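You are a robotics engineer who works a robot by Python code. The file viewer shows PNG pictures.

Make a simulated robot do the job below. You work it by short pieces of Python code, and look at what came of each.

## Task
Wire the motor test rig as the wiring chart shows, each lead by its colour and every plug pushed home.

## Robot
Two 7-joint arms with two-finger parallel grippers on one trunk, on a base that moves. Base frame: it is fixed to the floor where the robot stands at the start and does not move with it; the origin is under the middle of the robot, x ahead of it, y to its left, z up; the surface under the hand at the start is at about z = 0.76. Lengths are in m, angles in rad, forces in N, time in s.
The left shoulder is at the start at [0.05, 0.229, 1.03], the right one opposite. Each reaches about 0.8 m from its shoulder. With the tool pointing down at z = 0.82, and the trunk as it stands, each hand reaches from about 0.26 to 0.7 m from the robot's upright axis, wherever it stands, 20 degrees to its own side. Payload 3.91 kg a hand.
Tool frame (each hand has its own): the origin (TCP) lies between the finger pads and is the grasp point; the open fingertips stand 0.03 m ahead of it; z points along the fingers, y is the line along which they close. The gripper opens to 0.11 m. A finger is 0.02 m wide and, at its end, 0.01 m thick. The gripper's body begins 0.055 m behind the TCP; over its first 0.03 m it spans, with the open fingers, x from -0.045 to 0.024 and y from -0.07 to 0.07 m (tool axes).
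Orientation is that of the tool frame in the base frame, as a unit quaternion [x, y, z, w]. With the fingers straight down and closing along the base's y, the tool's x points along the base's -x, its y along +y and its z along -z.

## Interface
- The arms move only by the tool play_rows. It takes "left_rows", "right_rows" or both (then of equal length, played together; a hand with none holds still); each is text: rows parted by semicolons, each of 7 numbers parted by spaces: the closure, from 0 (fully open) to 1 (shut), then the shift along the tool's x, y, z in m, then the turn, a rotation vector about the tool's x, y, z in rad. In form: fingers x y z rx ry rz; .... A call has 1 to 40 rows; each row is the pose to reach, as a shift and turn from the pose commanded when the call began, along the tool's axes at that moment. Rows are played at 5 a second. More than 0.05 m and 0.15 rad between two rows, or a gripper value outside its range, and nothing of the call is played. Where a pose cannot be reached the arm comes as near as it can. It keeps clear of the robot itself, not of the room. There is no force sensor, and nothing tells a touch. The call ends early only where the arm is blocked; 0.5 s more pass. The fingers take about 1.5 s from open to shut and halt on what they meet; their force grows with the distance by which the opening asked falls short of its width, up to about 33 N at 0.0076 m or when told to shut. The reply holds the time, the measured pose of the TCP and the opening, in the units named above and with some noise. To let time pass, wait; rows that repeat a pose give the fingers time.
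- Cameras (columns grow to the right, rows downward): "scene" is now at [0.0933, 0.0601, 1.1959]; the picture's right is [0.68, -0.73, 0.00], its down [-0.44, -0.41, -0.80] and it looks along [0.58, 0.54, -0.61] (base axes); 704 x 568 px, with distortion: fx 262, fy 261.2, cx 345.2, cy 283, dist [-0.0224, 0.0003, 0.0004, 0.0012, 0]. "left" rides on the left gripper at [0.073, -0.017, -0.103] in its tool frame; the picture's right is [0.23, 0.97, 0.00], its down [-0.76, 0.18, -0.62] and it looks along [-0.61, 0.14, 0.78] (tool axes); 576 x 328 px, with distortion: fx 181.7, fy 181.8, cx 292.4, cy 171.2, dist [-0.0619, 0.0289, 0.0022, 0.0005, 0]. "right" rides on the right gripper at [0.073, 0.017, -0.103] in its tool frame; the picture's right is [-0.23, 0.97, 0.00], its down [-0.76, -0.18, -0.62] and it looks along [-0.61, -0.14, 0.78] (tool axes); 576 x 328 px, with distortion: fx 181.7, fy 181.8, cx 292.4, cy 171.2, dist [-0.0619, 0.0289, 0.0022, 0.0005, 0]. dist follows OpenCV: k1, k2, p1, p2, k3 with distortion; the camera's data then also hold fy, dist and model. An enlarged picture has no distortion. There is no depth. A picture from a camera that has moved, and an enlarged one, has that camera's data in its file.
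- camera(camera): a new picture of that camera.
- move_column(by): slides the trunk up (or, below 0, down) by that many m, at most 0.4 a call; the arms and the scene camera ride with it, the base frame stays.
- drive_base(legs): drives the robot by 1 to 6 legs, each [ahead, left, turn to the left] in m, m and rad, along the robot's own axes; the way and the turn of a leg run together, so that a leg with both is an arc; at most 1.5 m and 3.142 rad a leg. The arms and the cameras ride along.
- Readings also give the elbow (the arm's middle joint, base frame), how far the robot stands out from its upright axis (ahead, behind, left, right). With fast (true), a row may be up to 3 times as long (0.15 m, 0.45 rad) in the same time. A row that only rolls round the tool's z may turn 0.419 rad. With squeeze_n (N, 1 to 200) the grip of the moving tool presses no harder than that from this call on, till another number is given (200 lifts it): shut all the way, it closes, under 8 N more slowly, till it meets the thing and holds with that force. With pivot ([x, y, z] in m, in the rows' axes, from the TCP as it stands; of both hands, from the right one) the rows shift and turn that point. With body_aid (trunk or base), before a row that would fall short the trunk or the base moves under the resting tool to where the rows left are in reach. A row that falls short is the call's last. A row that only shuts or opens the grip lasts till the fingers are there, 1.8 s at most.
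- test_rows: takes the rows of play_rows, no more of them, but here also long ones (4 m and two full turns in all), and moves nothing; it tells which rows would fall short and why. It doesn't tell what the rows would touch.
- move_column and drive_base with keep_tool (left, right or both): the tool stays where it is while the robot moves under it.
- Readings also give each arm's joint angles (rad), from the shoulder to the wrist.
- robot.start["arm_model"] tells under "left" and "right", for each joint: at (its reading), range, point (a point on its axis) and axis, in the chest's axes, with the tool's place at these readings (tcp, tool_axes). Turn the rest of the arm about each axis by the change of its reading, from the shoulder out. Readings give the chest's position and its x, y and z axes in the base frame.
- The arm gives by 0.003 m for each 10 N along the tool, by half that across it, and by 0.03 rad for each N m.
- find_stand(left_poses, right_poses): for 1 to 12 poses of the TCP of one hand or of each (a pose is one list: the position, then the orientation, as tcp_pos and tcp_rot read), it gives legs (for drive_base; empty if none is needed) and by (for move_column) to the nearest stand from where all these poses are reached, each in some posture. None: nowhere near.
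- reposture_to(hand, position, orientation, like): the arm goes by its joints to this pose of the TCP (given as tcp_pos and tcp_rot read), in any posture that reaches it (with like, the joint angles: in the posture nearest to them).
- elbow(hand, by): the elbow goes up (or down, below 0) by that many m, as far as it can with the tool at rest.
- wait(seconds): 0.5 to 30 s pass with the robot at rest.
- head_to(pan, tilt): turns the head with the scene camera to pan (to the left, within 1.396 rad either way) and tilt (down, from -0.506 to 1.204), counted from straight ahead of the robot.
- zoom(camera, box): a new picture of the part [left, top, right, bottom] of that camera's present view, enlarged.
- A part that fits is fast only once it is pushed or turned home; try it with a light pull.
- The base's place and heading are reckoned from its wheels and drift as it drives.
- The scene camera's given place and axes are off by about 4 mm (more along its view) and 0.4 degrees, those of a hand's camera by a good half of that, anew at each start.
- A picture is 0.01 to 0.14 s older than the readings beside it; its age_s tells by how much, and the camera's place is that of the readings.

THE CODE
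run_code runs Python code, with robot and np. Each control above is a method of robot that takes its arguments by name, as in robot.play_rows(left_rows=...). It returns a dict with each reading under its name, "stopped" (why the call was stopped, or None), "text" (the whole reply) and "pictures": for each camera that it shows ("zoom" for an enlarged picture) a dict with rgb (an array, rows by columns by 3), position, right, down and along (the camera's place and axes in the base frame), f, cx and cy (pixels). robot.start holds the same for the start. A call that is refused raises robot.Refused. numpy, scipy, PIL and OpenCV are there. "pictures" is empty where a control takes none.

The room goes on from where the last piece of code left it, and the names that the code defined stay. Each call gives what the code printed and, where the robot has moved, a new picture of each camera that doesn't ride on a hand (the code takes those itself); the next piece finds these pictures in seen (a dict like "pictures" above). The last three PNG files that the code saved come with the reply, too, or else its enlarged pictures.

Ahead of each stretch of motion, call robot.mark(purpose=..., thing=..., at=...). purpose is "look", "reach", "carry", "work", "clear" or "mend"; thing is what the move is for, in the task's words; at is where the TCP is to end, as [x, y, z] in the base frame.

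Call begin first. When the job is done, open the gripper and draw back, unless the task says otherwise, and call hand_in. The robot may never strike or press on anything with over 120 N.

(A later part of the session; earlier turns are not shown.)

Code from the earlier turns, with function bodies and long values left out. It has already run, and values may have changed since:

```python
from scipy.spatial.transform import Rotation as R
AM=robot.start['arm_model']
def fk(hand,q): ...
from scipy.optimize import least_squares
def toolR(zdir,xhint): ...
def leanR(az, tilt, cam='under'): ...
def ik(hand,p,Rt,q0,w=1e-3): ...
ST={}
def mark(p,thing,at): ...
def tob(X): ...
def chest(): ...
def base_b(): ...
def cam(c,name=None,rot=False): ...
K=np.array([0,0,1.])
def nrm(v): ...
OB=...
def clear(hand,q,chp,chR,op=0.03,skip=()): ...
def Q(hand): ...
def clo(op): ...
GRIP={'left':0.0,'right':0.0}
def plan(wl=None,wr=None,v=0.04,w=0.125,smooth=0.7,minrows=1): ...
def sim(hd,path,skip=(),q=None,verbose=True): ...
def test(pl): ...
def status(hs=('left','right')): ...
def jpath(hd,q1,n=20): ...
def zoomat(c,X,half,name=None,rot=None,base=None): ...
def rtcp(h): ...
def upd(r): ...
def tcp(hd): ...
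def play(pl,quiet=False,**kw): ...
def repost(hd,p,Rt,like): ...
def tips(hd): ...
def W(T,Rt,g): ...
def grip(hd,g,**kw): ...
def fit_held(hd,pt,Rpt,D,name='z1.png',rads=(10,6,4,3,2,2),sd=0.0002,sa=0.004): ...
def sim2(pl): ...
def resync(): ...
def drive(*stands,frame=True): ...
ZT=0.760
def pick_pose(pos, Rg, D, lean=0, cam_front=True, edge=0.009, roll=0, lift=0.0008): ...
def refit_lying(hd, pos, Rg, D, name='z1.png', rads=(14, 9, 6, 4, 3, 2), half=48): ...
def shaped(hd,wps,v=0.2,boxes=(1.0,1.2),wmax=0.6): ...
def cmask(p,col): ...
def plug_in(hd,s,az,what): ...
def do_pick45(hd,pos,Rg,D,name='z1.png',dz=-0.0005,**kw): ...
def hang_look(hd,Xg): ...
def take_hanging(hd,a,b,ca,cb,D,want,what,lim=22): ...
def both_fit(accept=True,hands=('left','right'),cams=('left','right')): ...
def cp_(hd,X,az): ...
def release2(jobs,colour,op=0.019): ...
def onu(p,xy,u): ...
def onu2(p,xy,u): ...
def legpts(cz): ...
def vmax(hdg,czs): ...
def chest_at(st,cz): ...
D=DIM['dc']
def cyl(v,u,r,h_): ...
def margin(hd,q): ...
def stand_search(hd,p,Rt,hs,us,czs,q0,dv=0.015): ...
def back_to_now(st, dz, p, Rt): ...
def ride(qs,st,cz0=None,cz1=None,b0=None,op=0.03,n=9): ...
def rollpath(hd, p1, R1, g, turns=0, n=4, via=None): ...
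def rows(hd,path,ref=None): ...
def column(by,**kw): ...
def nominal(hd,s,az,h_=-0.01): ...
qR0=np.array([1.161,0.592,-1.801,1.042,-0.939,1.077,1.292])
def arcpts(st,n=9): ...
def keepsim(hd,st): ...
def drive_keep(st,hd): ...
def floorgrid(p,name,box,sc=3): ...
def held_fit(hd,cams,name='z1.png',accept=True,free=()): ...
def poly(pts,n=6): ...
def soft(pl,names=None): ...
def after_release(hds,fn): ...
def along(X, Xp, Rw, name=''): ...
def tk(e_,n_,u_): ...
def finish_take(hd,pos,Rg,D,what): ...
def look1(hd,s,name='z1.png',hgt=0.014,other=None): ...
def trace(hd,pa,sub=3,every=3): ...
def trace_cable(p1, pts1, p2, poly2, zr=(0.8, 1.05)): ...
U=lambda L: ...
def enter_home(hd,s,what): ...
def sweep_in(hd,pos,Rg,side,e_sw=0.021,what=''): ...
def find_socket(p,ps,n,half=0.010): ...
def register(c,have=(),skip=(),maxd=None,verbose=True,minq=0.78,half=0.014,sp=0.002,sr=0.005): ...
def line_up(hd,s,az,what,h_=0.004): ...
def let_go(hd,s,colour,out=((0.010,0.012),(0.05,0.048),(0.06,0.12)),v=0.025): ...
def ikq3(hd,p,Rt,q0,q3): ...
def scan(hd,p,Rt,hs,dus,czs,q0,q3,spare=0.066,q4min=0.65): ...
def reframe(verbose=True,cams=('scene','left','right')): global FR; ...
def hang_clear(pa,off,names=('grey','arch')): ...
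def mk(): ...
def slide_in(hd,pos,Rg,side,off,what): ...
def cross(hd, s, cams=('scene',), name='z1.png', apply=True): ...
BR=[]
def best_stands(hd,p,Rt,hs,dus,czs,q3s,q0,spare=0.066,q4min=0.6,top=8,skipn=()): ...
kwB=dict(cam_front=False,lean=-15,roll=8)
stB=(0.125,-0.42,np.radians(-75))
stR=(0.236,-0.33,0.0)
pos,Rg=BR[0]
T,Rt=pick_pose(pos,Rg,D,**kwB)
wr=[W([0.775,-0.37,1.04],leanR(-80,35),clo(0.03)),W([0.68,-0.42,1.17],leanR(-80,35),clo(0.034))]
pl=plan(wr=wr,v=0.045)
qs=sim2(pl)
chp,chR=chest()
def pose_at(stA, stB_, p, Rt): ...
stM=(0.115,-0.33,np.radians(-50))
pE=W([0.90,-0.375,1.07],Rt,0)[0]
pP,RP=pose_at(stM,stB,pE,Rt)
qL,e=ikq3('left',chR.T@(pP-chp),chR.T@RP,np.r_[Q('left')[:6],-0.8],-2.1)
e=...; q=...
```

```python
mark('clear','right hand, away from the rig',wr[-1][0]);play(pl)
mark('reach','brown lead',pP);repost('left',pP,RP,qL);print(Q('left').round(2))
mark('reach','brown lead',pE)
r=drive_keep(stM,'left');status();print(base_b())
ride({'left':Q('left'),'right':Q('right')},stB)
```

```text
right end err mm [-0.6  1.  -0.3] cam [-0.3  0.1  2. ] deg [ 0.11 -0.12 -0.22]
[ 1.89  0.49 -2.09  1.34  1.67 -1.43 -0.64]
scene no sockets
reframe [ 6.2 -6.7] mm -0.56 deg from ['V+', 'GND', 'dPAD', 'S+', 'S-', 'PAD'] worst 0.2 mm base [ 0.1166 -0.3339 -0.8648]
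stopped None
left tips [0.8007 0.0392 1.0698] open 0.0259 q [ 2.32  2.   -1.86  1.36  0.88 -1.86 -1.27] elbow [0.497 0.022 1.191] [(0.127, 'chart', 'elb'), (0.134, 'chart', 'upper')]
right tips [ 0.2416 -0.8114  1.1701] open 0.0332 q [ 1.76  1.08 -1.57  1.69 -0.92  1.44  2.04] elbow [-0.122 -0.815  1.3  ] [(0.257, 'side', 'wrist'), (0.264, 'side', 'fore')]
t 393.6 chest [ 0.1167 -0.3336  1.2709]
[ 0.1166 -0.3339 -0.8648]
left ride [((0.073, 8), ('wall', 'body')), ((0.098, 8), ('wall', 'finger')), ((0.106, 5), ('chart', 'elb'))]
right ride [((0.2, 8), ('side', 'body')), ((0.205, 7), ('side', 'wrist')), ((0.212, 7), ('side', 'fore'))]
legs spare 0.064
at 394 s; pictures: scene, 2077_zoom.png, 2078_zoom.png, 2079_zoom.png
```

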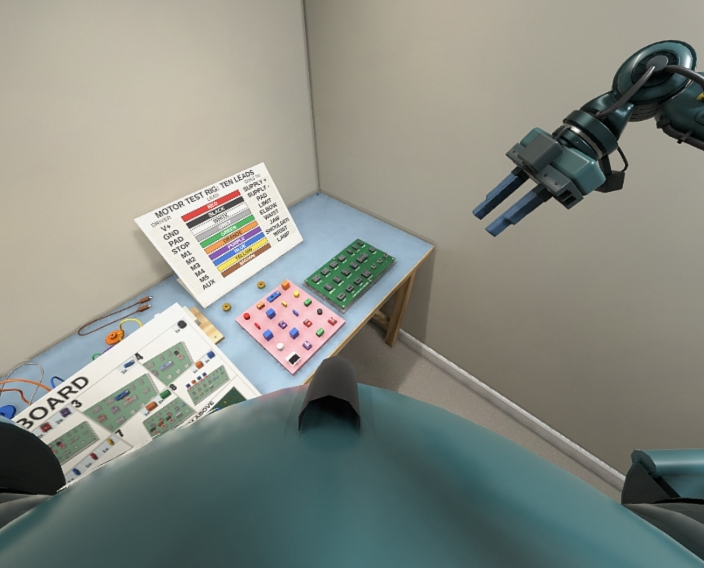

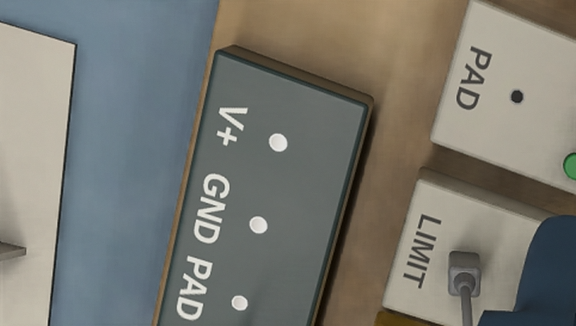

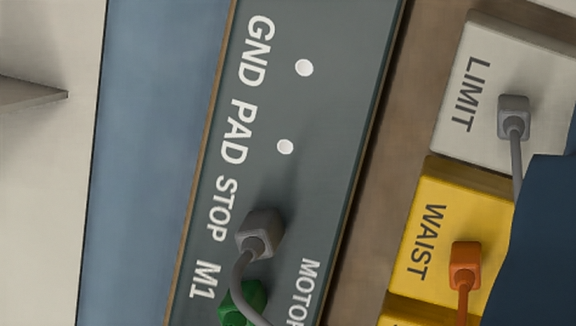

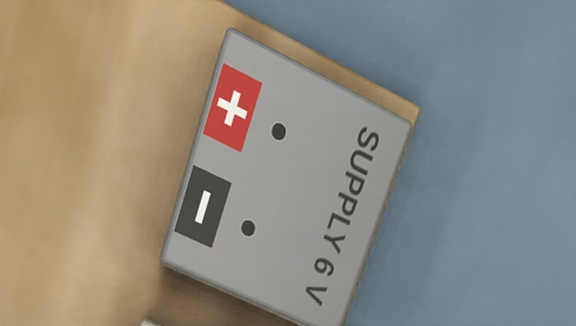

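```python
r=drive((0.124,-0.42,np.radians(-75)));print(r.get('stopped'),base_b());status()
l=cam('left','z1.png',True)
```

```text
scene no sockets
right no sockets
reframe: only 2 sockets
None [ 0.1283 -0.4183 -1.3038]
left tips [ 0.9001 -0.372   1.07  ] open 0.0259 q [ 2.32  2.   -1.86  1.36  0.88 -1.86 -1.27] elbow [ 0.622 -0.257  1.19 ] [(0.074, 'wall', 'body'), (0.102, 'wall', 'finger')]
right tips [ 0.0352 -0.9058  1.1702] open 0.0332 q [ 1.76  1.08 -1.57  1.69 -0.92  1.44  2.04] elbow [-0.299 -0.751  1.301] [(0.202, 'side', 'body'), (0.207, 'side', 'wrist')]
t 395.5 chest [ 0.1242 -0.4206  1.2711]
at 395 s; pictures: scene, z1.png
```

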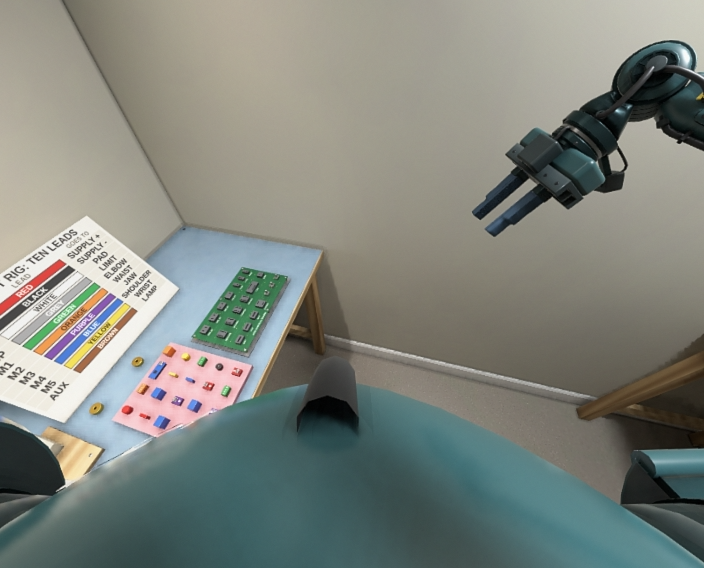

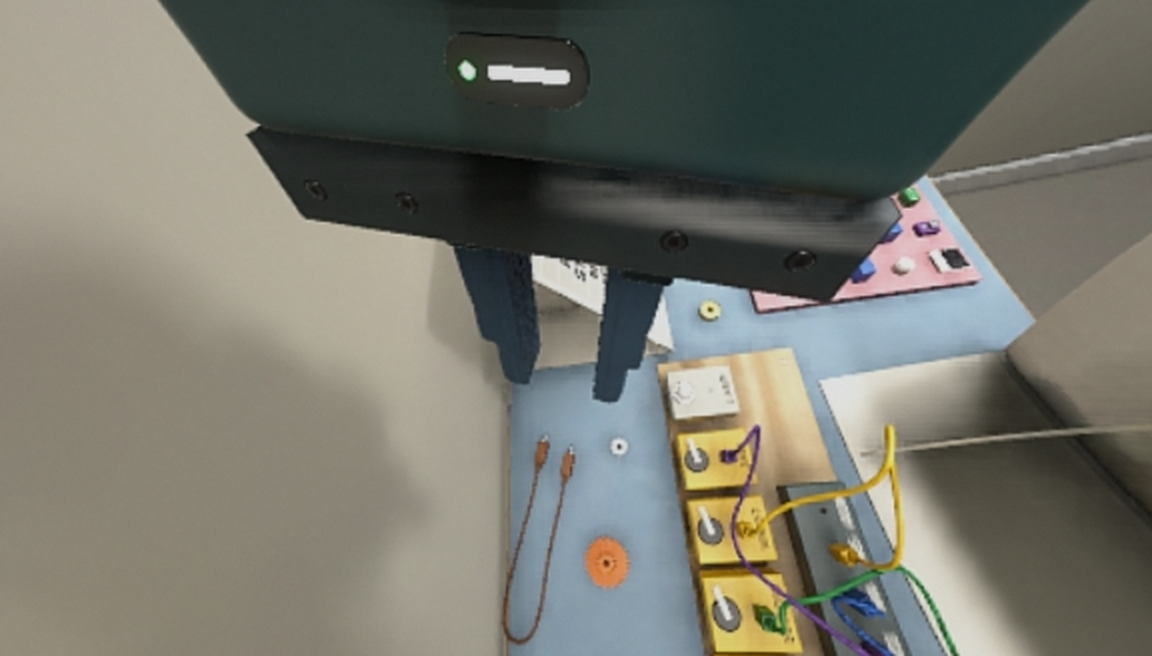

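```python
pos,Rg=refit_lying('left',*BR[0],D,name='z1.png',rads=(20,14,9,6,4,3,2))
ps,obs=register('left',half=0.02,sp=0.01,sr=0.015)
def pick_pose2(pos,Rg,D,op=0.026,**kw):
    # pick_pose raised so that the lower finger's outer corner keeps `lift` above the table
    T,Rt=pick_pose(pos,Rg,D,**kw)
    lo=min((T+sx*0.01*Rt[:,0]+sy*(op/2+0.01)*Rt[:,1])[2] for sx in(-1,1) for sy in(-1,1))
    return T+Rt[:,2]*((ZT+kw.get('lift',0.0008)-lo)/Rt[2,2]),Rt
T,Rt=pick_pose2(pos,Rg,D,op=0.022,**kwB);print(T,pick_pose(pos,Rg,D,**kwB)[0]);dzc=0.10
pl=plan(wl=[W(T+[-0.012,-0.01,0.21],Rt,clo(0.022)),W(T+K*(dzc+0.028),Rt,clo(0.022))],v=0.04);qs=sim2(pl);test(pl);soft(pl);trace('left',pl['left'],every=2)
ride({'left':qs['left'][-1],'right':Q('right')},base_b(),cz1=chest()[0][2]-dzc,op=0.022,n=2)
```

```text
moved mm [1.9 6.2 0. ] dir [-0.269 -0.963  0.   ] support 0.87 height by size -1.3
left reg shift mm [-1.2 -3.2 -0.6] deg [-0.3  -0.03 -0.46] AUX(0.91,0.0px) LAMP(0.80,0.0px)
[ 0.9552 -0.3673  0.7663] [ 0.9558 -0.3666  0.7634]
left 7 rows; ikerr 0.0000 q end [ 2.93  2.04 -2.54  0.8   0.71 -1.38 -1.42] elbow [ 0.627 -0.324  1.139] [((0.02, 6), ('wall', 'body')), ((0.05, 6), ('wall', 'finger')), ((0.052, 6), ('wchart', 'body')), ((0.055, 6), ('wall', 'wrist'))]
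hands apart (0.508, 0, 'left', 'upper') grip distance [1.03 1.04 1.06 1.07 1.09 1.1  1.1 ] max 1.104
test: every row is in reach
left arch (0.234, 6, 'cam') end (0.234, 6, 'cam')
left grey (0.208, 6, 'body') end (0.208, 6, 'body')
    [ 2.33  1.99 -1.9   1.34  0.89 -1.82 -1.26] 0.0
    [ 2.38  1.95 -2.12  1.16  0.94 -1.61 -1.26] 0.0
    [ 2.54  1.9  -2.48  0.94  1.04 -1.37 -1.28] 0.0
    [ 2.93  2.04 -2.54  0.8   0.71 -1.38 -1.42] 0.0
    [ 2.93  2.04 -2.54  0.8   0.71 -1.38 -1.42] 0.0
  max joint step 0.3
left ride [((-0.036, 5), ('chart', 'upper')), ((-0.031, 5), ('chart', 'elb')), ((0.015, 0), ('wall', 'body'))]
right ride [((0.201, 0), ('side', 'body')), ((0.206, 0), ('side', 'wrist')), ((0.213, 0), ('side', 'fore'))]
legs spare 0.053
at 395 s; pictures: scene, z1.png
```

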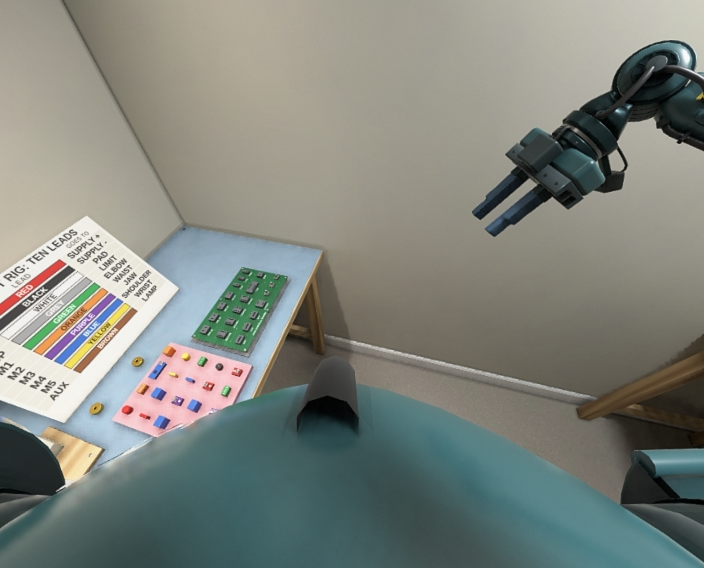

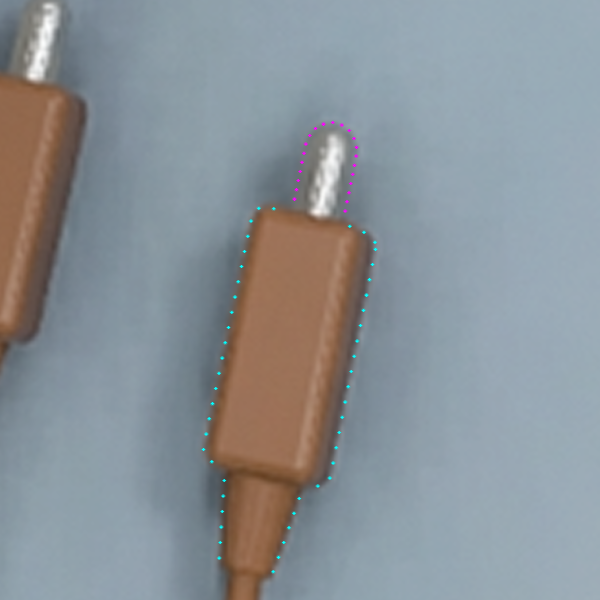

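```python
chp,chR=chest();p0,R0=tcp('left')
def elbow_sim(hd,by,n=12):
    chp,chR=chest();p0,R0=tcp(hd);q=Q(hd);z0=fk(hd,q)[2][3][2];rg=np.array(AM[hd]['range'])
    for dz in np.linspace(0,by,n+1)[1:]:
        q0=np.clip(q,rg[:,0]+0.031,rg[:,1]-0.031)
        def f(q_):
            a_,b_,pt_,_=fk(hd,q_);return np.r_[a_-chR.T@(p0-chp),0.2*R.from_matrix(b_@(chR.T@R0).T).as_rotvec(),0.1*(pt_[3][2]-z0-dz),1e-4*(q_-q0)]
        q=least_squares(f,q0,bounds=(rg[:,0]+0.03,rg[:,1]-0.03)).x
    return q
for by in(0.08,0.12,0.16,0.2):
    q=elbow_sim('left',by);print(by,q.round(2),(chR@fk('left',q)[2][3]+chp).round(3))
    qs=sim('left',pl['left'],q=q);ride({'left':qs[-1]},base_b(),cz1=chp[2]-dzc,op=0.022,n=2)
```

```text
0.08 [ 1.57  1.95 -1.54  1.36  1.27 -1.59 -1.12] [ 0.617 -0.237  1.271]
left 7 rows; ikerr 0.0000 q end [ 1.38  1.56 -2.22  0.8   1.89 -0.91 -1.28] elbow [ 0.661 -0.342  1.256] [((0.02, 6), ('wall', 'body')), ((0.05, 6), ('wall', 'finger')), ((0.052, 6), ('wchart', 'body')), ((0.055, 6), ('wall', 'wrist'))]
left ride [((0.015, 0), ('wall', 'body')), ((0.045, 0), ('wall', 'finger')), ((0.05, 0), ('wall', 'wrist'))]
legs spare 0.053
0.12 [ 1.21  1.97 -1.38  1.36  1.44 -1.45 -1.09] [ 0.616 -0.241  1.311]
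left 7 rows; ikerr 0.0000 q end [ 1.03  1.56 -1.87  0.8   1.89 -0.91 -1.28] elbow [ 0.661 -0.342  1.255] [((0.02, 6), ('wall', 'body')), ((0.05, 6), ('wall', 'finger')), ((0.052, 6), ('wchart', 'body')), ((0.055, 6), ('wall', 'wrist'))]
left ride [((0.015, 0), ('wall', 'body')), ((0.045, 0), ('wall', 'finger')), ((0.05, 0), ('wall', 'wrist'))]
legs spare 0.053
0.16 [ 0.85  2.01 -1.24  1.36  1.63 -1.3  -1.09] [ 0.615 -0.254  1.351]
left 7 rows; ikerr 0.0000 q end [ 0.73  1.57 -1.57  0.8   1.88 -0.92 -1.28] elbow [ 0.661 -0.342  1.255] [((0.02, 6), ('wall', 'body')), ((0.05, 6), ('wall', 'finger')), ((0.052, 6), ('wchart', 'body')), ((0.055, 6), ('wall', 'wrist'))]
left ride [((0.015, 0), ('wall', 'body')), ((0.045, 0), ('wall', 'finger')), ((0.05, 0), ('wall', 'wrist'))]
legs spare 0.053
0.2 [ 0.51  2.07 -1.15  1.36  1.85 -1.13 -1.12] [ 0.614 -0.28   1.391]
left 7 rows; ikerr 0.0000 q end [ 0.43  1.56 -1.26  0.8   1.88 -0.92 -1.28] elbow [ 0.661 -0.341  1.255] [((0.02, 6), ('wall', 'body')), ((0.05, 6), ('wall', 'finger')), ((0.052, 6), ('wchart', 'body')), ((0.055, 6), ('wall', 'wrist'))]
left ride [((0.015, 0), ('wall', 'body')), ((0.045, 0), ('wall', 'finger')), ((0.05, 0), ('wall', 'wrist'))]
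legs spare 0.053
at 395 s; pictures: none, as the robot has not moved
```

```python
mark('reach','brown lead, first plug',T+K*0.06)
upd(robot.elbow(hand='left',by=0.15));print(Q('left').round(2),(rtcp('left')[0]-tcp('left')[0]).round(4))
qs=sim2(pl);test(pl)
if tob(ST['left_elbow'])[2]>1.27:
    play(pl);status(['left'])
    ride({'left':Q('left')},base_b(),cz1=chest()[0][2]-dzc,op=0.022,n=2)
    pos,Rg=refit_lying('left',pos,Rg,D,name='z1.png');cam('left','z2.png',True)
```

```text
[ 0.97  2.   -1.28  1.36  1.56 -1.35 -1.09] [ 0.0002  0.0001 -0.001 ]
left 7 rows; ikerr 0.0000 q end [ 0.83  1.57 -1.67  0.8   1.88 -0.92 -1.28] elbow [ 0.661 -0.342  1.254] [((0.02, 6), ('wall', 'body')), ((0.05, 6), ('wall', 'finger')), ((0.052, 6), ('wchart', 'body')), ((0.055, 6), ('wall', 'wrist'))]
hands apart (0.508, 0, 'left', 'upper') grip distance [1.03 1.04 1.06 1.07 1.09 1.1  1.1 ] max 1.104
test: every row is in reach
left end err mm [0.7 1.2 1.4] cam [0.1 0.5 1.6] deg [ 0.23 -0.36 -0.03]
left tips [ 0.9552 -0.3673  0.8943] open 0.022 q [ 0.85  1.58 -1.68  0.82  1.87 -0.92 -1.27] elbow [ 0.664 -0.34   1.256] [(0.021, 'wall', 'body'), (0.051, 'wall', 'finger')]
t 400.0 chest [ 0.1237 -0.4212  1.2694]
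left ride [((0.016, 0), ('wall', 'body')), ((0.046, 0), ('wall', 'finger')), ((0.05, 2), ('wchart', 'body'))]
legs spare 0.053
moved mm [ 0.3  0.1 -0. ] dir [-0.265 -0.964 -0.   ] support 0.85 height by size -1.1
at 400 s; pictures: scene, z1.png, z2.png
```

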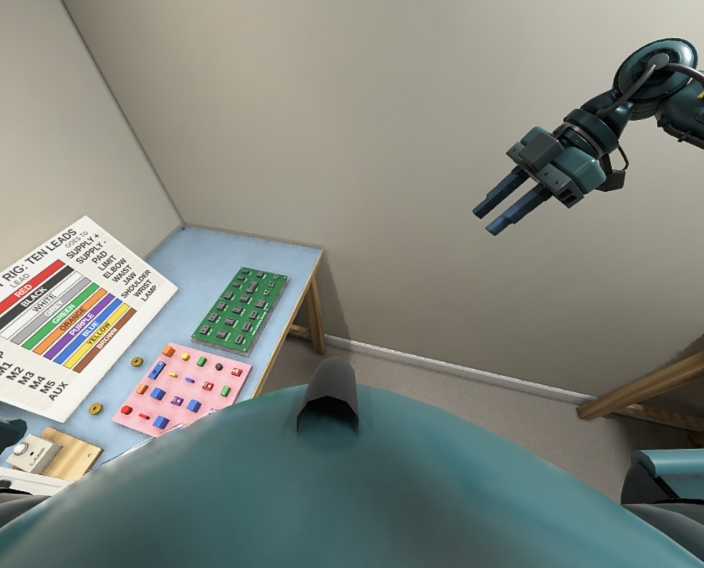

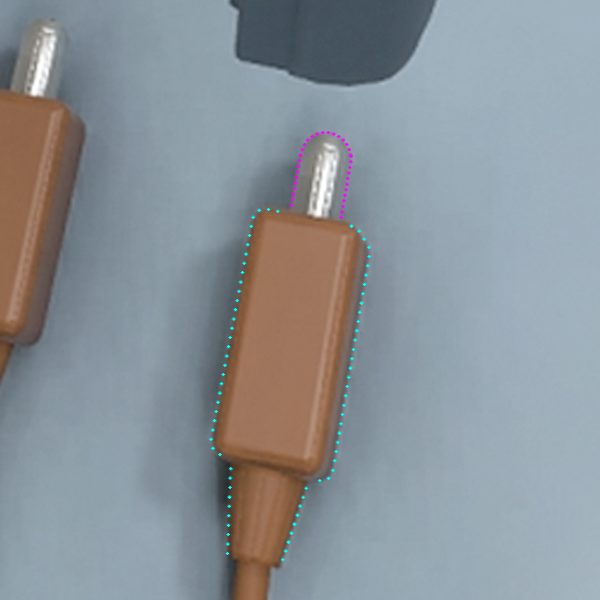

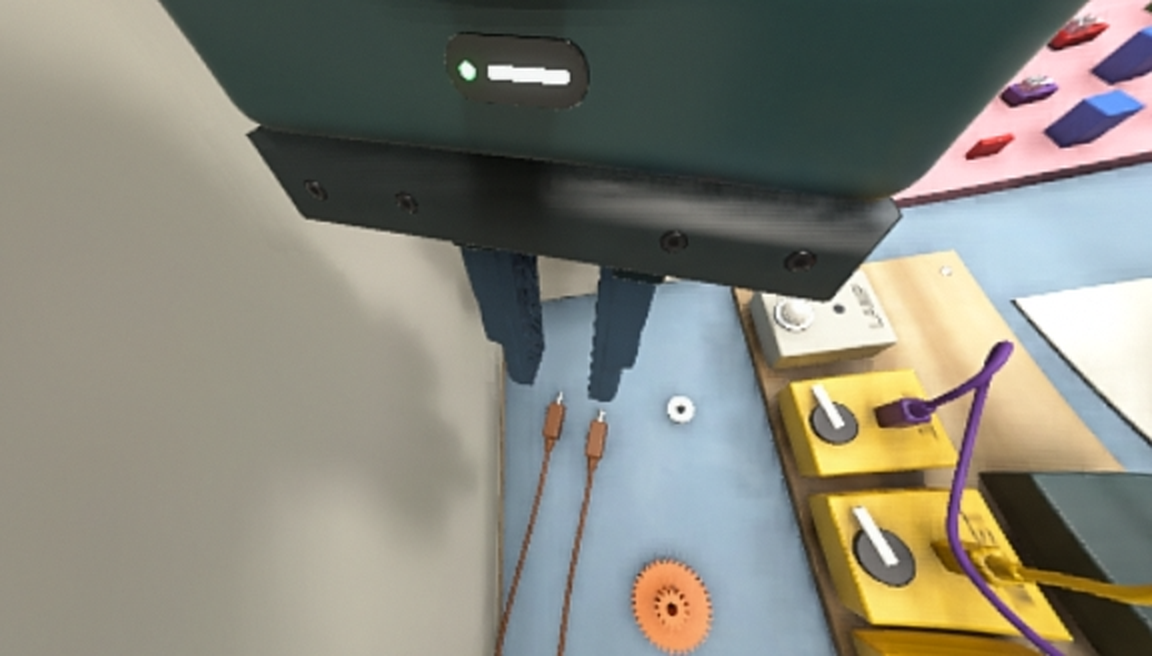

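```python
column(-0.1);status(['left'])
pos,Rg=refit_lying('left',pos,Rg,D,name='z1.png')
cam('left','z2.png',True)
T,Rt=pick_pose2(pos,Rg,D,op=0.022,**kwB);print(T,tips('left'));pl=plan(wl=[W(T,Rt,GRIP['left'])],v=0.01);sim('left',pl['left']);test(pl)
```

```text
column None  chest [ 0.1243 -0.422   1.1713]
left tips [ 0.9559 -0.3673  0.7964] open 0.022 q [ 0.82  1.57 -1.66  0.81  1.87 -0.92 -1.28] elbow [ 0.663 -0.339  1.158] [(0.02, 'wall', 'body'), (0.05, 'wall', 'finger')]
t 401.8 chest [ 0.1243 -0.422   1.1713]
moved mm [ 1.1  0.7 -0.1] dir [-0.269 -0.963  0.002] support 0.81 height by size -1.8
[ 0.9565 -0.3665  0.7663] [ 0.9559 -0.3673  0.7964]
left 6 rows; ikerr 0.0000 q end [ 0.75  1.48 -1.7   0.69  2.   -0.86 -1.34] elbow [ 0.663 -0.36   1.135] [((0.019, 0), ('wall', 'body')), ((0.039, 5), ('knobs', 'body')), ((0.044, 5), ('devices', 'body')), ((0.049, 1), ('wall', 'finger'))]
test: every row is in reach
at 402 s; pictures: scene, z1.png, z2.png
```

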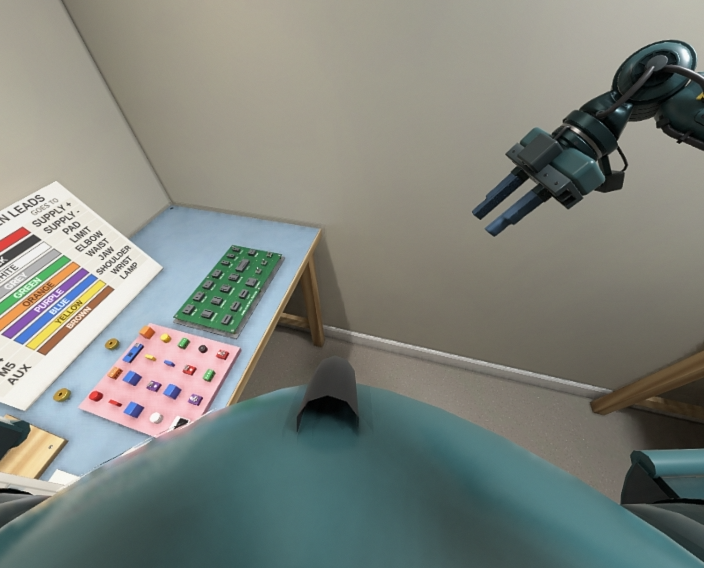

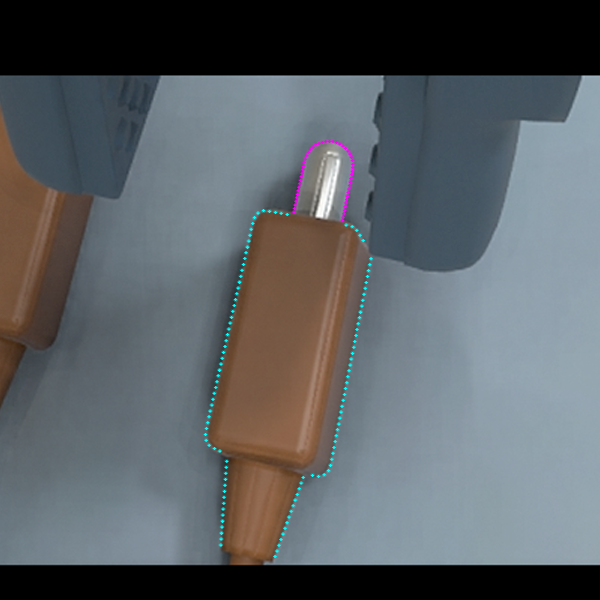

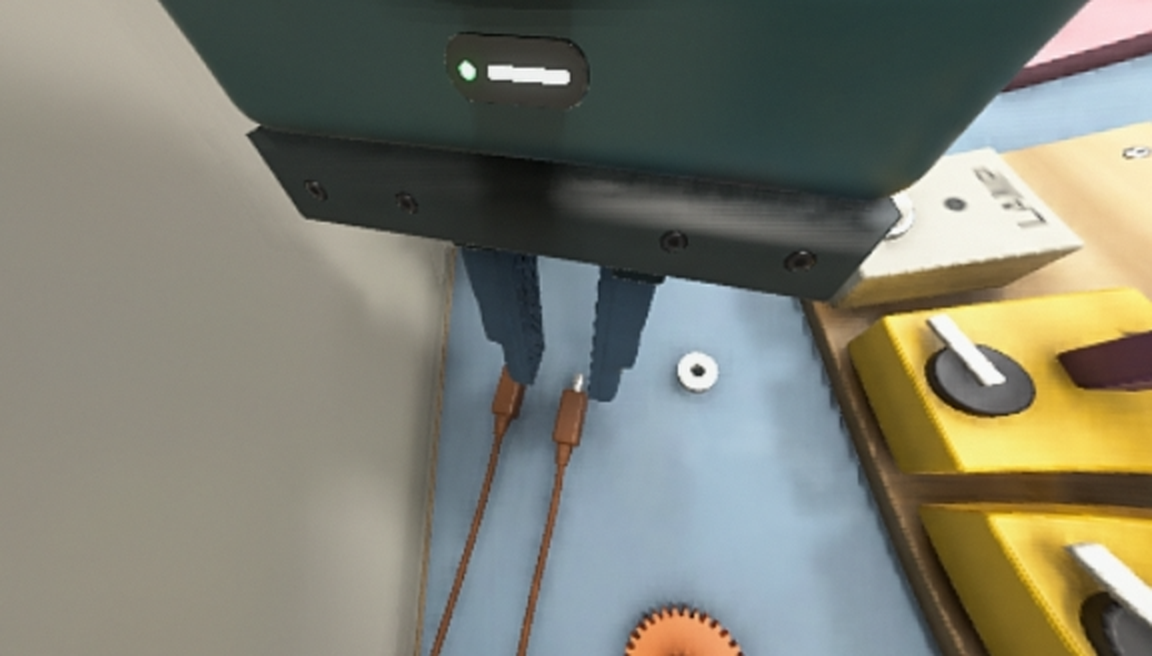

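```python
kwB=dict(cam_front=False,lean=-7,roll=7,lift=0.0)
T,Rt=pick_pose2(pos,Rg,D,op=0.019,**kwB);print(T)
pl=plan(wl=[W(T+[-0.0015,0,0.014],Rt,clo(0.022)),W(T,Rt,clo(0.022))],v=0.008,w=0.05);sim('left',pl['left']);test(pl)
```

```text
[ 0.957  -0.3659  0.7636]
left 7 rows; ikerr 0.0000 q end [ 0.67  1.45 -1.7   0.56  2.36 -0.88 -1.62] elbow [ 0.662 -0.362  1.126] [((0.016, 4), ('wall', 'body')), ((0.045, 5), ('wall', 'wrist')), ((0.045, 6), ('knobs', 'body')), ((0.046, 4), ('wall', 'finger'))]
test: every row is in reach
at 402 s; pictures: scene
```

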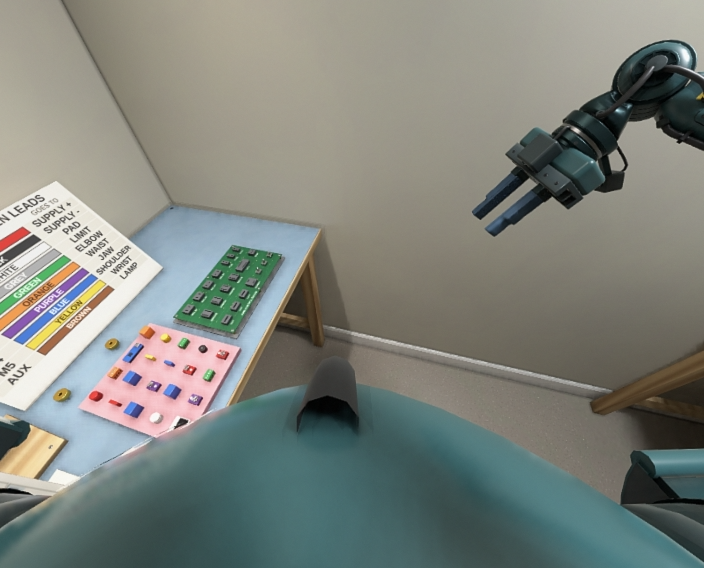

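```python
mark('reach','brown lead, first plug',pl['left'][-1][0]);play(pl);status(['left'])
pos,Rg=refit_lying('left',pos,Rg,D,name='z1.png',rads=(10,6,4,3,2))
cp,cR=tcp('left');pt,Rpt=cR.T@(pos-cp),cR.T@Rg;print((pt*1000).round(1))
if abs(pt[1])<0.0025 and pt[2]<0.030:
    grip('left',1.0);o=fit_held('left',pt,Rpt,D,'z2.png')
```

```text
left end err mm [-0.8 -1.2 -0.4] cam [-0.9  0.  -0.2] deg [-0.1   0.07  0.12]
left tips [ 0.957  -0.3659  0.7636] open 0.0223 q [ 0.67  1.45 -1.7   0.55  2.37 -0.88 -1.62] elbow [ 0.661 -0.362  1.125] [(0.016, 'wall', 'body'), (0.045, 'knobs', 'body')]
t 403.5 chest [ 0.1237 -0.4223  1.1713]
moved mm [ 0.6  0.1 -0.1] dir [-0.27  -0.963  0.003] support 0.70 height by size -1.8
[ 1.3  0.5 28. ]
left held: front [ 0.24  0.25 27.81] alpha -97.3 side -1.3 support 0.67 open 0.0109
at 404 s; pictures: scene, z1.png, z2.png
```

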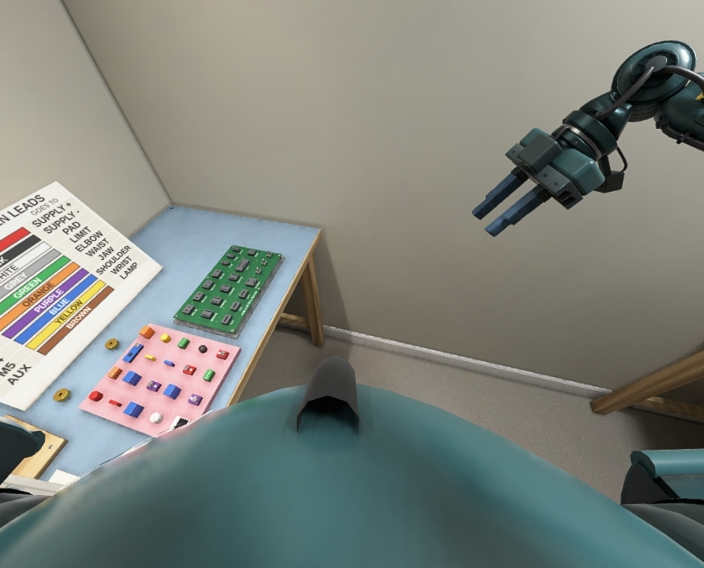

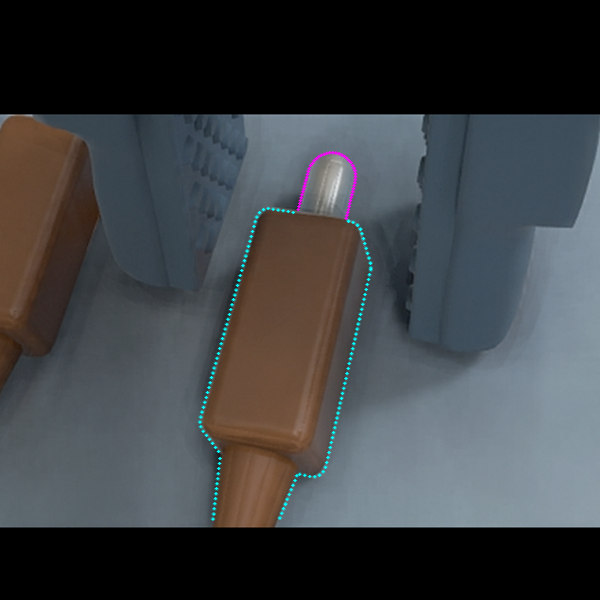

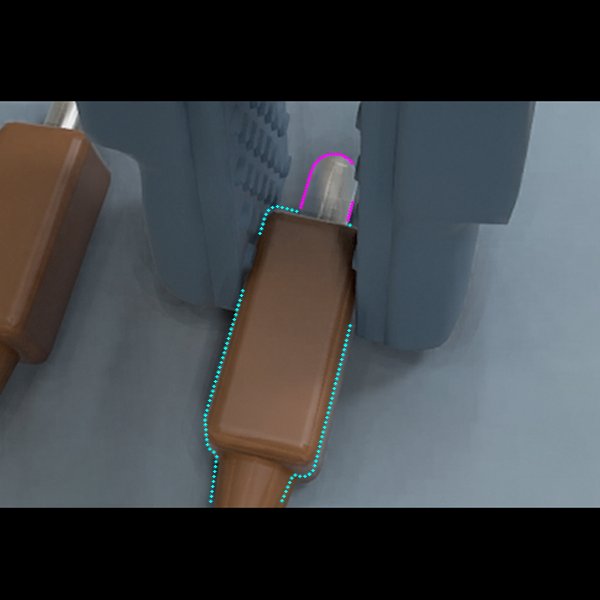

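```python
mark('carry','brown lead',[0.93,-0.40,1.12])
column(0.1)
Rt=tcp('left')[1];d_=nrm(-Rt[:,0]*[1,1,0]);print(d_)
Rv=toolR(-K,-d_);Rr=R.from_rotvec(d_*np.radians(25)).as_matrix()@Rv;print(Rr[:,2])
pl=plan(wl=[W([0.953,-0.375,0.97],R.from_matrix([Rt,Rr]).mean().as_matrix(),1),W([0.95,-0.40,1.09],Rr,1)],v=0.025);qs=sim('left',pl['left']);test(pl);soft(pl)
if Rr[0,2]>0.3:
    play(pl);status(['left'])
    g3=cam('left','z3.png',True);g2=zoomat('left',[0.975,-0.31,0.77],70,'z2.png')
```

```text
column None  chest [ 0.1255 -0.4211  1.2696]
[-0.2537 -0.9673 -0.    ]
[ 0.4088 -0.1072 -0.9063]
left 12 rows; ikerr 0.0000 q end [ 0.81  2.1  -1.3   1.35  1.87 -0.86 -1.21] elbow [ 0.602 -0.243  1.369] [((0.016, 0), ('wall', 'body')), ((0.046, 0), ('wall', 'wrist')), ((0.05, 0), ('wall', 'finger')), ((0.062, 0), ('wall', 'cam'))]
test: every row is in reach
left arch (0.222, 1, 'cam') end (0.284, 11, 'body')
left grey (0.181, 0, 'cam') end (0.311, 11, 'body')
left end err mm [-1.8  0.3  0.2] cam [-2.  -0.2 -0.2] deg [ 0.26 -0.   -0.11]
left tips [ 0.95 -0.4   1.09] open 0.0109 q [ 0.84  2.09 -1.3   1.35  1.84 -0.87 -1.19] elbow [ 0.601 -0.241  1.371] [(0.05, 'wall', 'body'), (0.065, 'wall', 'finger')]
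t 409.6 chest [ 0.1246 -0.4227  1.2704]
at 410 s; pictures: scene, z3.png, z2.png
```

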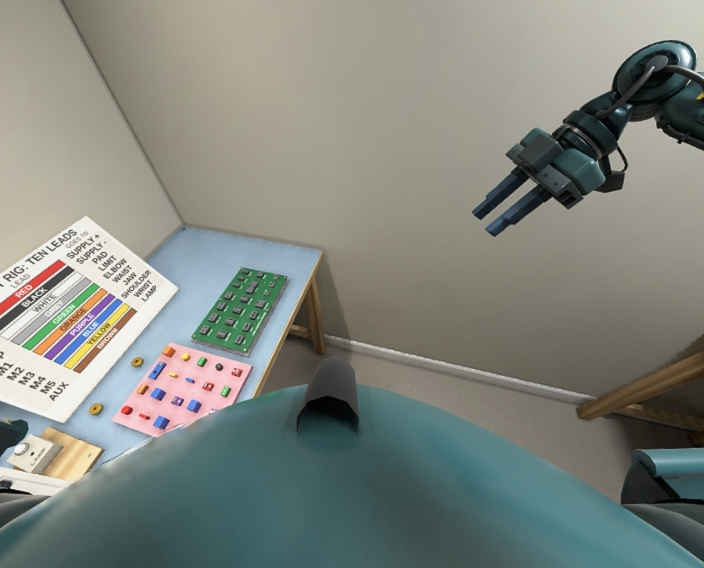

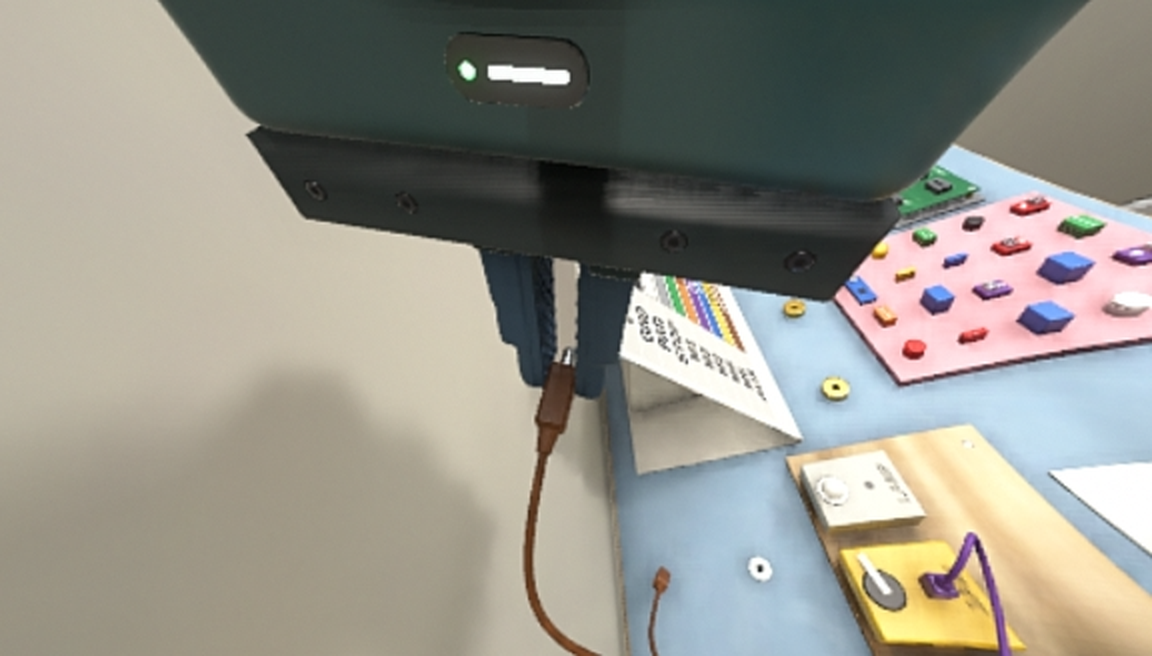

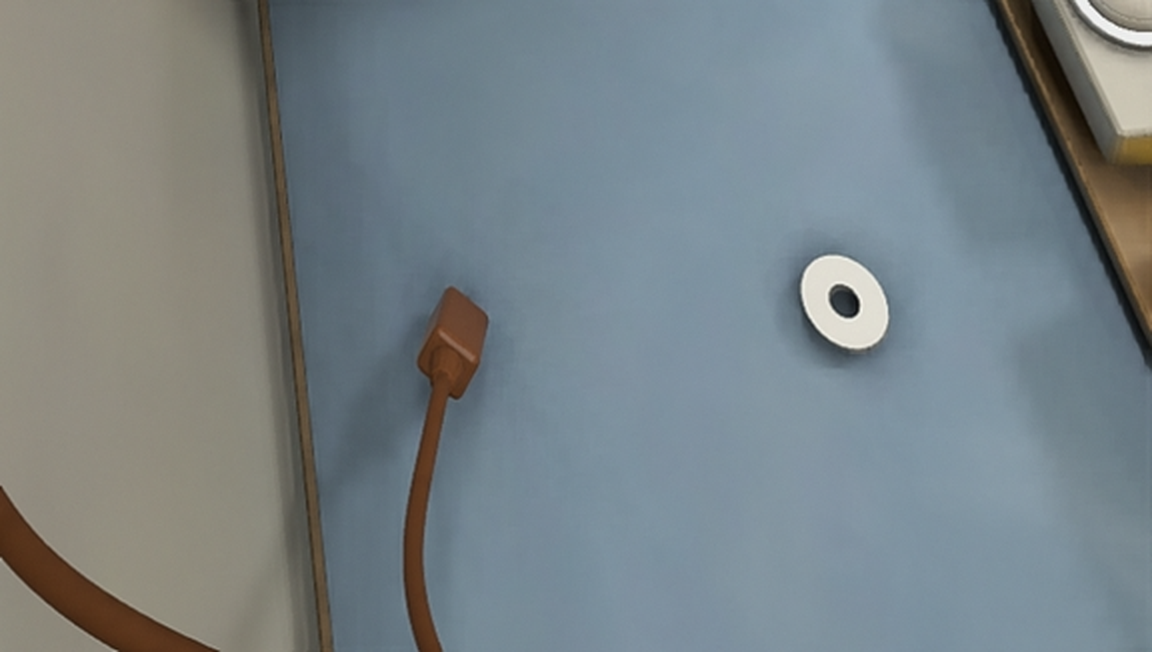

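```python
T0=tips('left');Rt=tcp('left')[1]
pa=shaped('left',[W(T0+[-0.005,-0.015,0.1],Rt,1),W([0.89,-0.385,1.29],Rt,1),W([0.75,-0.32,1.345],Rt,1)],v=0.2)
qs=sim('left',pa);test({'left':pa});trace('left',pa,every=5);print(hang_clear(pa,np.array([0.027,0.095,-0.355])))
def legs_of(stands,b0=None):
    b=base_b() if b0 is None else np.array(b0,float);legs=[];S=[]
    for st in stands:
        st=np.array(st,float);t=st[2]-b[2];R2=R.from_euler('z',b[2]).as_matrix()[:2,:2];d=R2.T@(st[:2]-b[:2])
        M=lambda t_,s_:np.eye(2)*s_ if abs(t_)<1e-4 else np.array([[np.sin(t_*s_),-(1-np.cos(t_*s_))],[1-np.cos(t_*s_),np.sin(t_*s_)]])/t_
        a_=np.linalg.solve(M(t,1),d);legs.append([float(a_[0]),float(a_[1]),float(t)]);S+=[np.r_[b[:2]+R2@M(t,s_)@a_,b[2]+t*s_] for s_ in np.linspace(0,1,6)[1:]];b=st
    return legs,S
def keepsim2(hd,stands,p_=None,R_=None,q=None):
    if p_ is None: p_,R_=tcp(hd)
    q=Q(hd) if q is None else q;ot='left' if hd=='right' else 'right'
    for s_ in legs_of(stands)[1]:
        chp,chR=chest_at(s_,chest()[0][2]);q,e=ik(hd,chR.T@(p_-chp),chR.T@R_,q);print(s_.round(3),q.round(2),round(e,4),clear(hd,q,chp,chR)[0],clear(ot,Q(ot),chp,chR)[0],round(vmax(s_[2],[1.27])-s_[0],3))
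    return q
sts=[(0.125,-0.42,np.radians(-42)),stR]
keepsim2('left',sts,pa[-1][0],pa[-1][1],qs[-1]);
```

```text
left 21 rows; ikerr 0.0000 q end [ 1.25  2.53 -0.67  1.74  1.81 -1.8  -1.13] elbow [ 0.479 -0.14   1.362] [((0.048, 0), ('wall', 'body')), ((0.064, 0), ('wall', 'finger')), ((0.094, 0), ('wall', 'wrist')), ((0.104, 0), ('wall', 'cam'))]
test: every row is in reach
    [ 0.85  2.09 -1.31  1.34  1.85 -0.87 -1.21] 0.0
    [ 0.82  2.14 -1.19  1.36  1.85 -0.99 -1.21] 0.0
    [ 0.83  2.43 -0.95  1.5   1.96 -1.26 -1.23] 0.0
    [ 1.19  2.54 -0.72  1.72  1.83 -1.72 -1.15] 0.0
    [ 1.25  2.53 -0.67  1.74  1.81 -1.8  -1.13] 0.0
    [ 1.25  2.53 -0.67  1.74  1.81 -1.8  -1.13] 0.0
  max joint step 0.13
(0.087, 18)
[ 0.128 -0.419 -1.191] [ 1.16  2.42 -0.6   1.78  1.84 -1.76 -1.06] 0.0 (0.264, 'wall', 'finger') (0.185, 'side', 'body') 0.063
[ 0.127 -0.419 -1.077] [ 1.01  2.3  -0.48  1.78  1.86 -1.71 -1.01] 0.0 (0.264, 'wall', 'finger') (0.173, 'side', 'wrist') 0.066
[ 0.126 -0.419 -0.962] [ 0.81  2.2  -0.32  1.76  1.88 -1.66 -0.97] 0.0 (0.264, 'wall', 'finger') (0.167, 'side', 'wrist') 0.072
[ 0.126 -0.42  -0.848] [ 0.53  2.17 -0.11  1.73  1.93 -1.57 -0.95] 0.0 (0.264, 'wall', 'finger') (0.169, 'side', 'wrist') 0.081
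[ 0.125 -0.42  -0.733] [ 0.24  2.22  0.09  1.67  2.01 -1.45 -0.97] 0.0 (0.264, 'wall', 'finger') (0.179, 'side', 'wrist') 0.093
[ 0.152 -0.409 -0.586] [-0.    2.36  0.29  1.68  2.14 -1.33 -0.94] 0.0 (0.264, 'wall', 'finger') (0.2, 'side', 'elb') 0.084
[ 0.177 -0.394 -0.44 ] [-0.18  2.51  0.46  1.65  2.24 -1.25 -0.93] 0.0 (0.264, 'wall', 'finger') (0.221, 'side', 'elb') 0.076
[ 0.2   -0.376 -0.293] [-0.47  2.54  0.9   1.59  2.1  -1.35 -0.8 ] 0.0 (0.264, 'wall', 'finger') (0.246, 'side', 'elb') 0.07
[ 0.22  -0.354 -0.147] [-0.94  2.54  1.57  1.61  1.76 -1.56 -0.66] 0.0232 (0.268, 'wall', 'finger') (0.247, 'chart', 'finger') 0.068
[ 0.236 -0.33   0.   ] [-0.95  2.54  1.57  1.75  1.78 -1.3  -0.65] 0.0764 (0.281, 'wall', 'finger') (0.193, 'chart', 'finger') 0.071
at 410 s; pictures: scene
```

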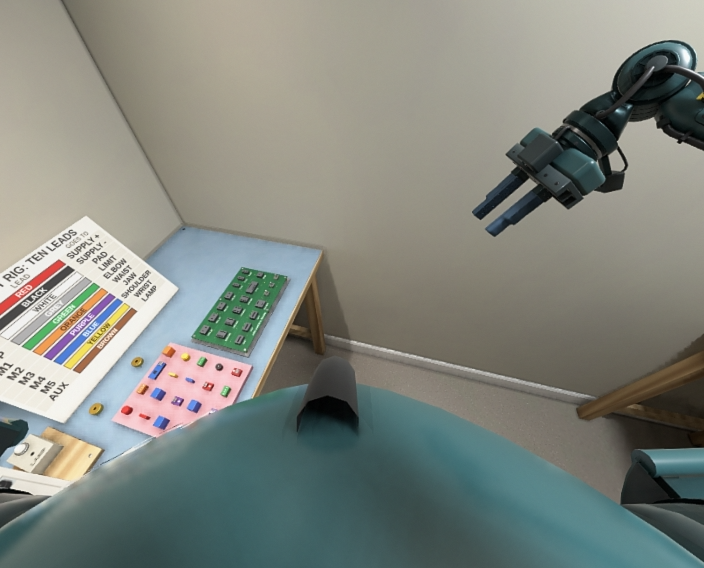

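```python
stR=(0.236,-0.46,0.0);sts=[(0.135,-0.46,np.radians(-42)),stR]
keepsim2('left',sts)
chp,chR=chest_at(stR,1.27)
for s,az in(('AUX',-78),('AUX',-85),('AUX',-92),('LAMP',-90),('LAMP',-100),('LAMP',-110)):
    p_,R_=nominal('right',s,az);q,e=ikq3('right',chR.T@(p_-chp),chR.T@R_,qR0,-1.72);print('  ',s,az,q.round(2),round(e,4),[c_ for c_ in clear('right',q,chp,chR,0.012) if c_[1] in('chart','wchart')][:2])
```

```text
[ 0.128 -0.427 -1.191] [ 0.79  1.96 -1.12  1.35  1.72 -0.95 -1.14] 0.0 (0.048, 'wall', 'body') (0.177, 'side', 'body') 0.063
[ 0.128 -0.436 -1.077] [ 0.79  1.77 -0.93  1.33  1.55 -1.09 -1.1 ] 0.0 (0.048, 'wall', 'body') (0.156, 'side', 'wrist') 0.065
[ 0.129 -0.444 -0.962] [ 0.91  1.54 -0.83  1.28  1.34 -1.25 -1.11] 0.0 (0.048, 'wall', 'body') (0.143, 'side', 'wrist') 0.069
[ 0.132 -0.452 -0.848] [ 1.06  1.33 -0.83  1.22  1.2  -1.35 -1.15] 0.0 (0.048, 'wall', 'body') (0.137, 'side', 'wrist') 0.075
[ 0.135 -0.46  -0.733] [ 1.17  1.13 -0.87  1.14  1.11 -1.4  -1.19] 0.0 (0.048, 'wall', 'body') (0.139, 'side', 'wrist') 0.083
[ 0.155 -0.466 -0.586] [ 1.25  0.93 -0.92  1.11  1.05 -1.43 -1.18] 0.0 (0.048, 'wall', 'body') (0.143, 'side', 'elb') 0.081
[ 0.175 -0.469 -0.44 ] [ 1.31  0.72 -0.97  1.05  1.01 -1.43 -1.18] 0.0 (0.048, 'wall', 'body') (0.146, 'side', 'elb') 0.078
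[ 0.196 -0.469 -0.293] [ 1.36  0.51 -1.01  0.97  0.98 -1.42 -1.19] 0.0 (0.048, 'wall', 'body') (0.153, 'side', 'elb') 0.074
[ 0.216 -0.466 -0.147] [ 1.4   0.28 -1.05  0.84  0.97 -1.39 -1.22] 0.0 (0.048, 'wall', 'body') (0.17, 'side', 'elb') 0.072
[ 0.236 -0.46   0.   ] [ 1.44  0.04 -1.07  0.67  0.97 -1.35 -1.28] 0.0 (0.048, 'wall', 'body') (0.202, 'side', 'elb') 0.071
   AUX -78 [ 1.07 -0.16 -1.72  0.64 -1.2   0.84  1.89] 0.0 [(0.047, 'chart', 'fore'), (0.072, 'chart', 'body')]
   AUX -85 [ 1.06 -0.1  -1.72  0.78 -1.32  0.74  2.13] 0.0 [(0.042, 'chart', 'fore'), (0.062, 'chart', 'wrist')]
   AUX -92 [ 1.06 -0.06 -1.72  0.89 -1.48  0.66  2.38] 0.0 [(0.034, 'chart', 'fore'), (0.047, 'chart', 'wrist')]
   LAMP -90 [ 1.11  0.09 -1.72  0.69 -1.07  0.81  1.85] 0.0 [(0.036, 'wchart', 'body'), (0.074, 'wchart', 'finger')]
   LAMP -100 [ 1.11  0.17 -1.72  0.87 -1.25  0.67  2.17] 0.0 [(0.041, 'wchart', 'body'), (0.076, 'wchart', 'finger')]
   LAMP -110 [ 1.1   0.21 -1.72  1.   -1.5   0.57  2.57] 0.0 [(0.052, 'wchart', 'body'), (0.078, 'wchart', 'finger')]
at 410 s; pictures: none, as the robot has not moved
```

```python
def drive_keep2(stands,hd):
    r=upd(robot.drive_base(legs=legs_of(stands)[0],keep_tool=hd));resync();reframe();print('stopped',r.get('stopped'));return r
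stR=(0.236,-0.45,0.0)
mark('carry','brown lead to the rig',tcp('left')[0])
r=drive_keep2([(0.135,-0.455,np.radians(-42)),stR],'left');print(r['text'][:300]);status();print(base_b())
g2=zoomat('scene',[0.97,-0.33,0.92],100,'z2.png');g3=cam('left','z3.png',True)
```

```text
reframe [-5.9  3. ] mm 0.29 deg from ['S+', 'S-', 'PAD', 'LAMP', 'LAMP'] worst 4.3 mm base [ 0.2297 -0.4524  0.0003]
stopped None
clock: 420.9
left_tcp_pos: [1.0197, 0.0164, 1.1172]
left_tcp_rot: [0.631, 0.744, 0.169, 0.14]
left_opening: 0.0108
left_joint angles: [1.428, -0.03, -0.935, 0.588, 0.833, -1.354, -1.319]
left_elbow: [0.6443, 0.0114, 1.2336]
right_tcp_pos: [0.9004, -0.3492, 1.1935]
right_tcp_rot: [0.836, -0.459, -0.2
left tips [ 0.9457 -0.3996  1.0897] open 0.0108 q [ 1.43 -0.03 -0.94  0.59  0.83 -1.35 -1.32] elbow [ 0.587 -0.249  1.234] [(0.053, 'wall', 'body'), (0.069, 'wall', 'finger')]
right tips [ 0.6737 -0.6662  1.17  ] open 0.0332 q [ 1.76  1.08 -1.57  1.69 -0.92  1.44  2.04] elbow [ 0.439 -0.946  1.298] [(0.211, 'side', 'elb'), (0.211, 'side', 'upper')]
t 420.9 chest [ 0.2293 -0.4508  1.2691]
[ 0.2297 -0.4524  0.0003]
at 421 s; pictures: scene, z2.png, z3.png
```

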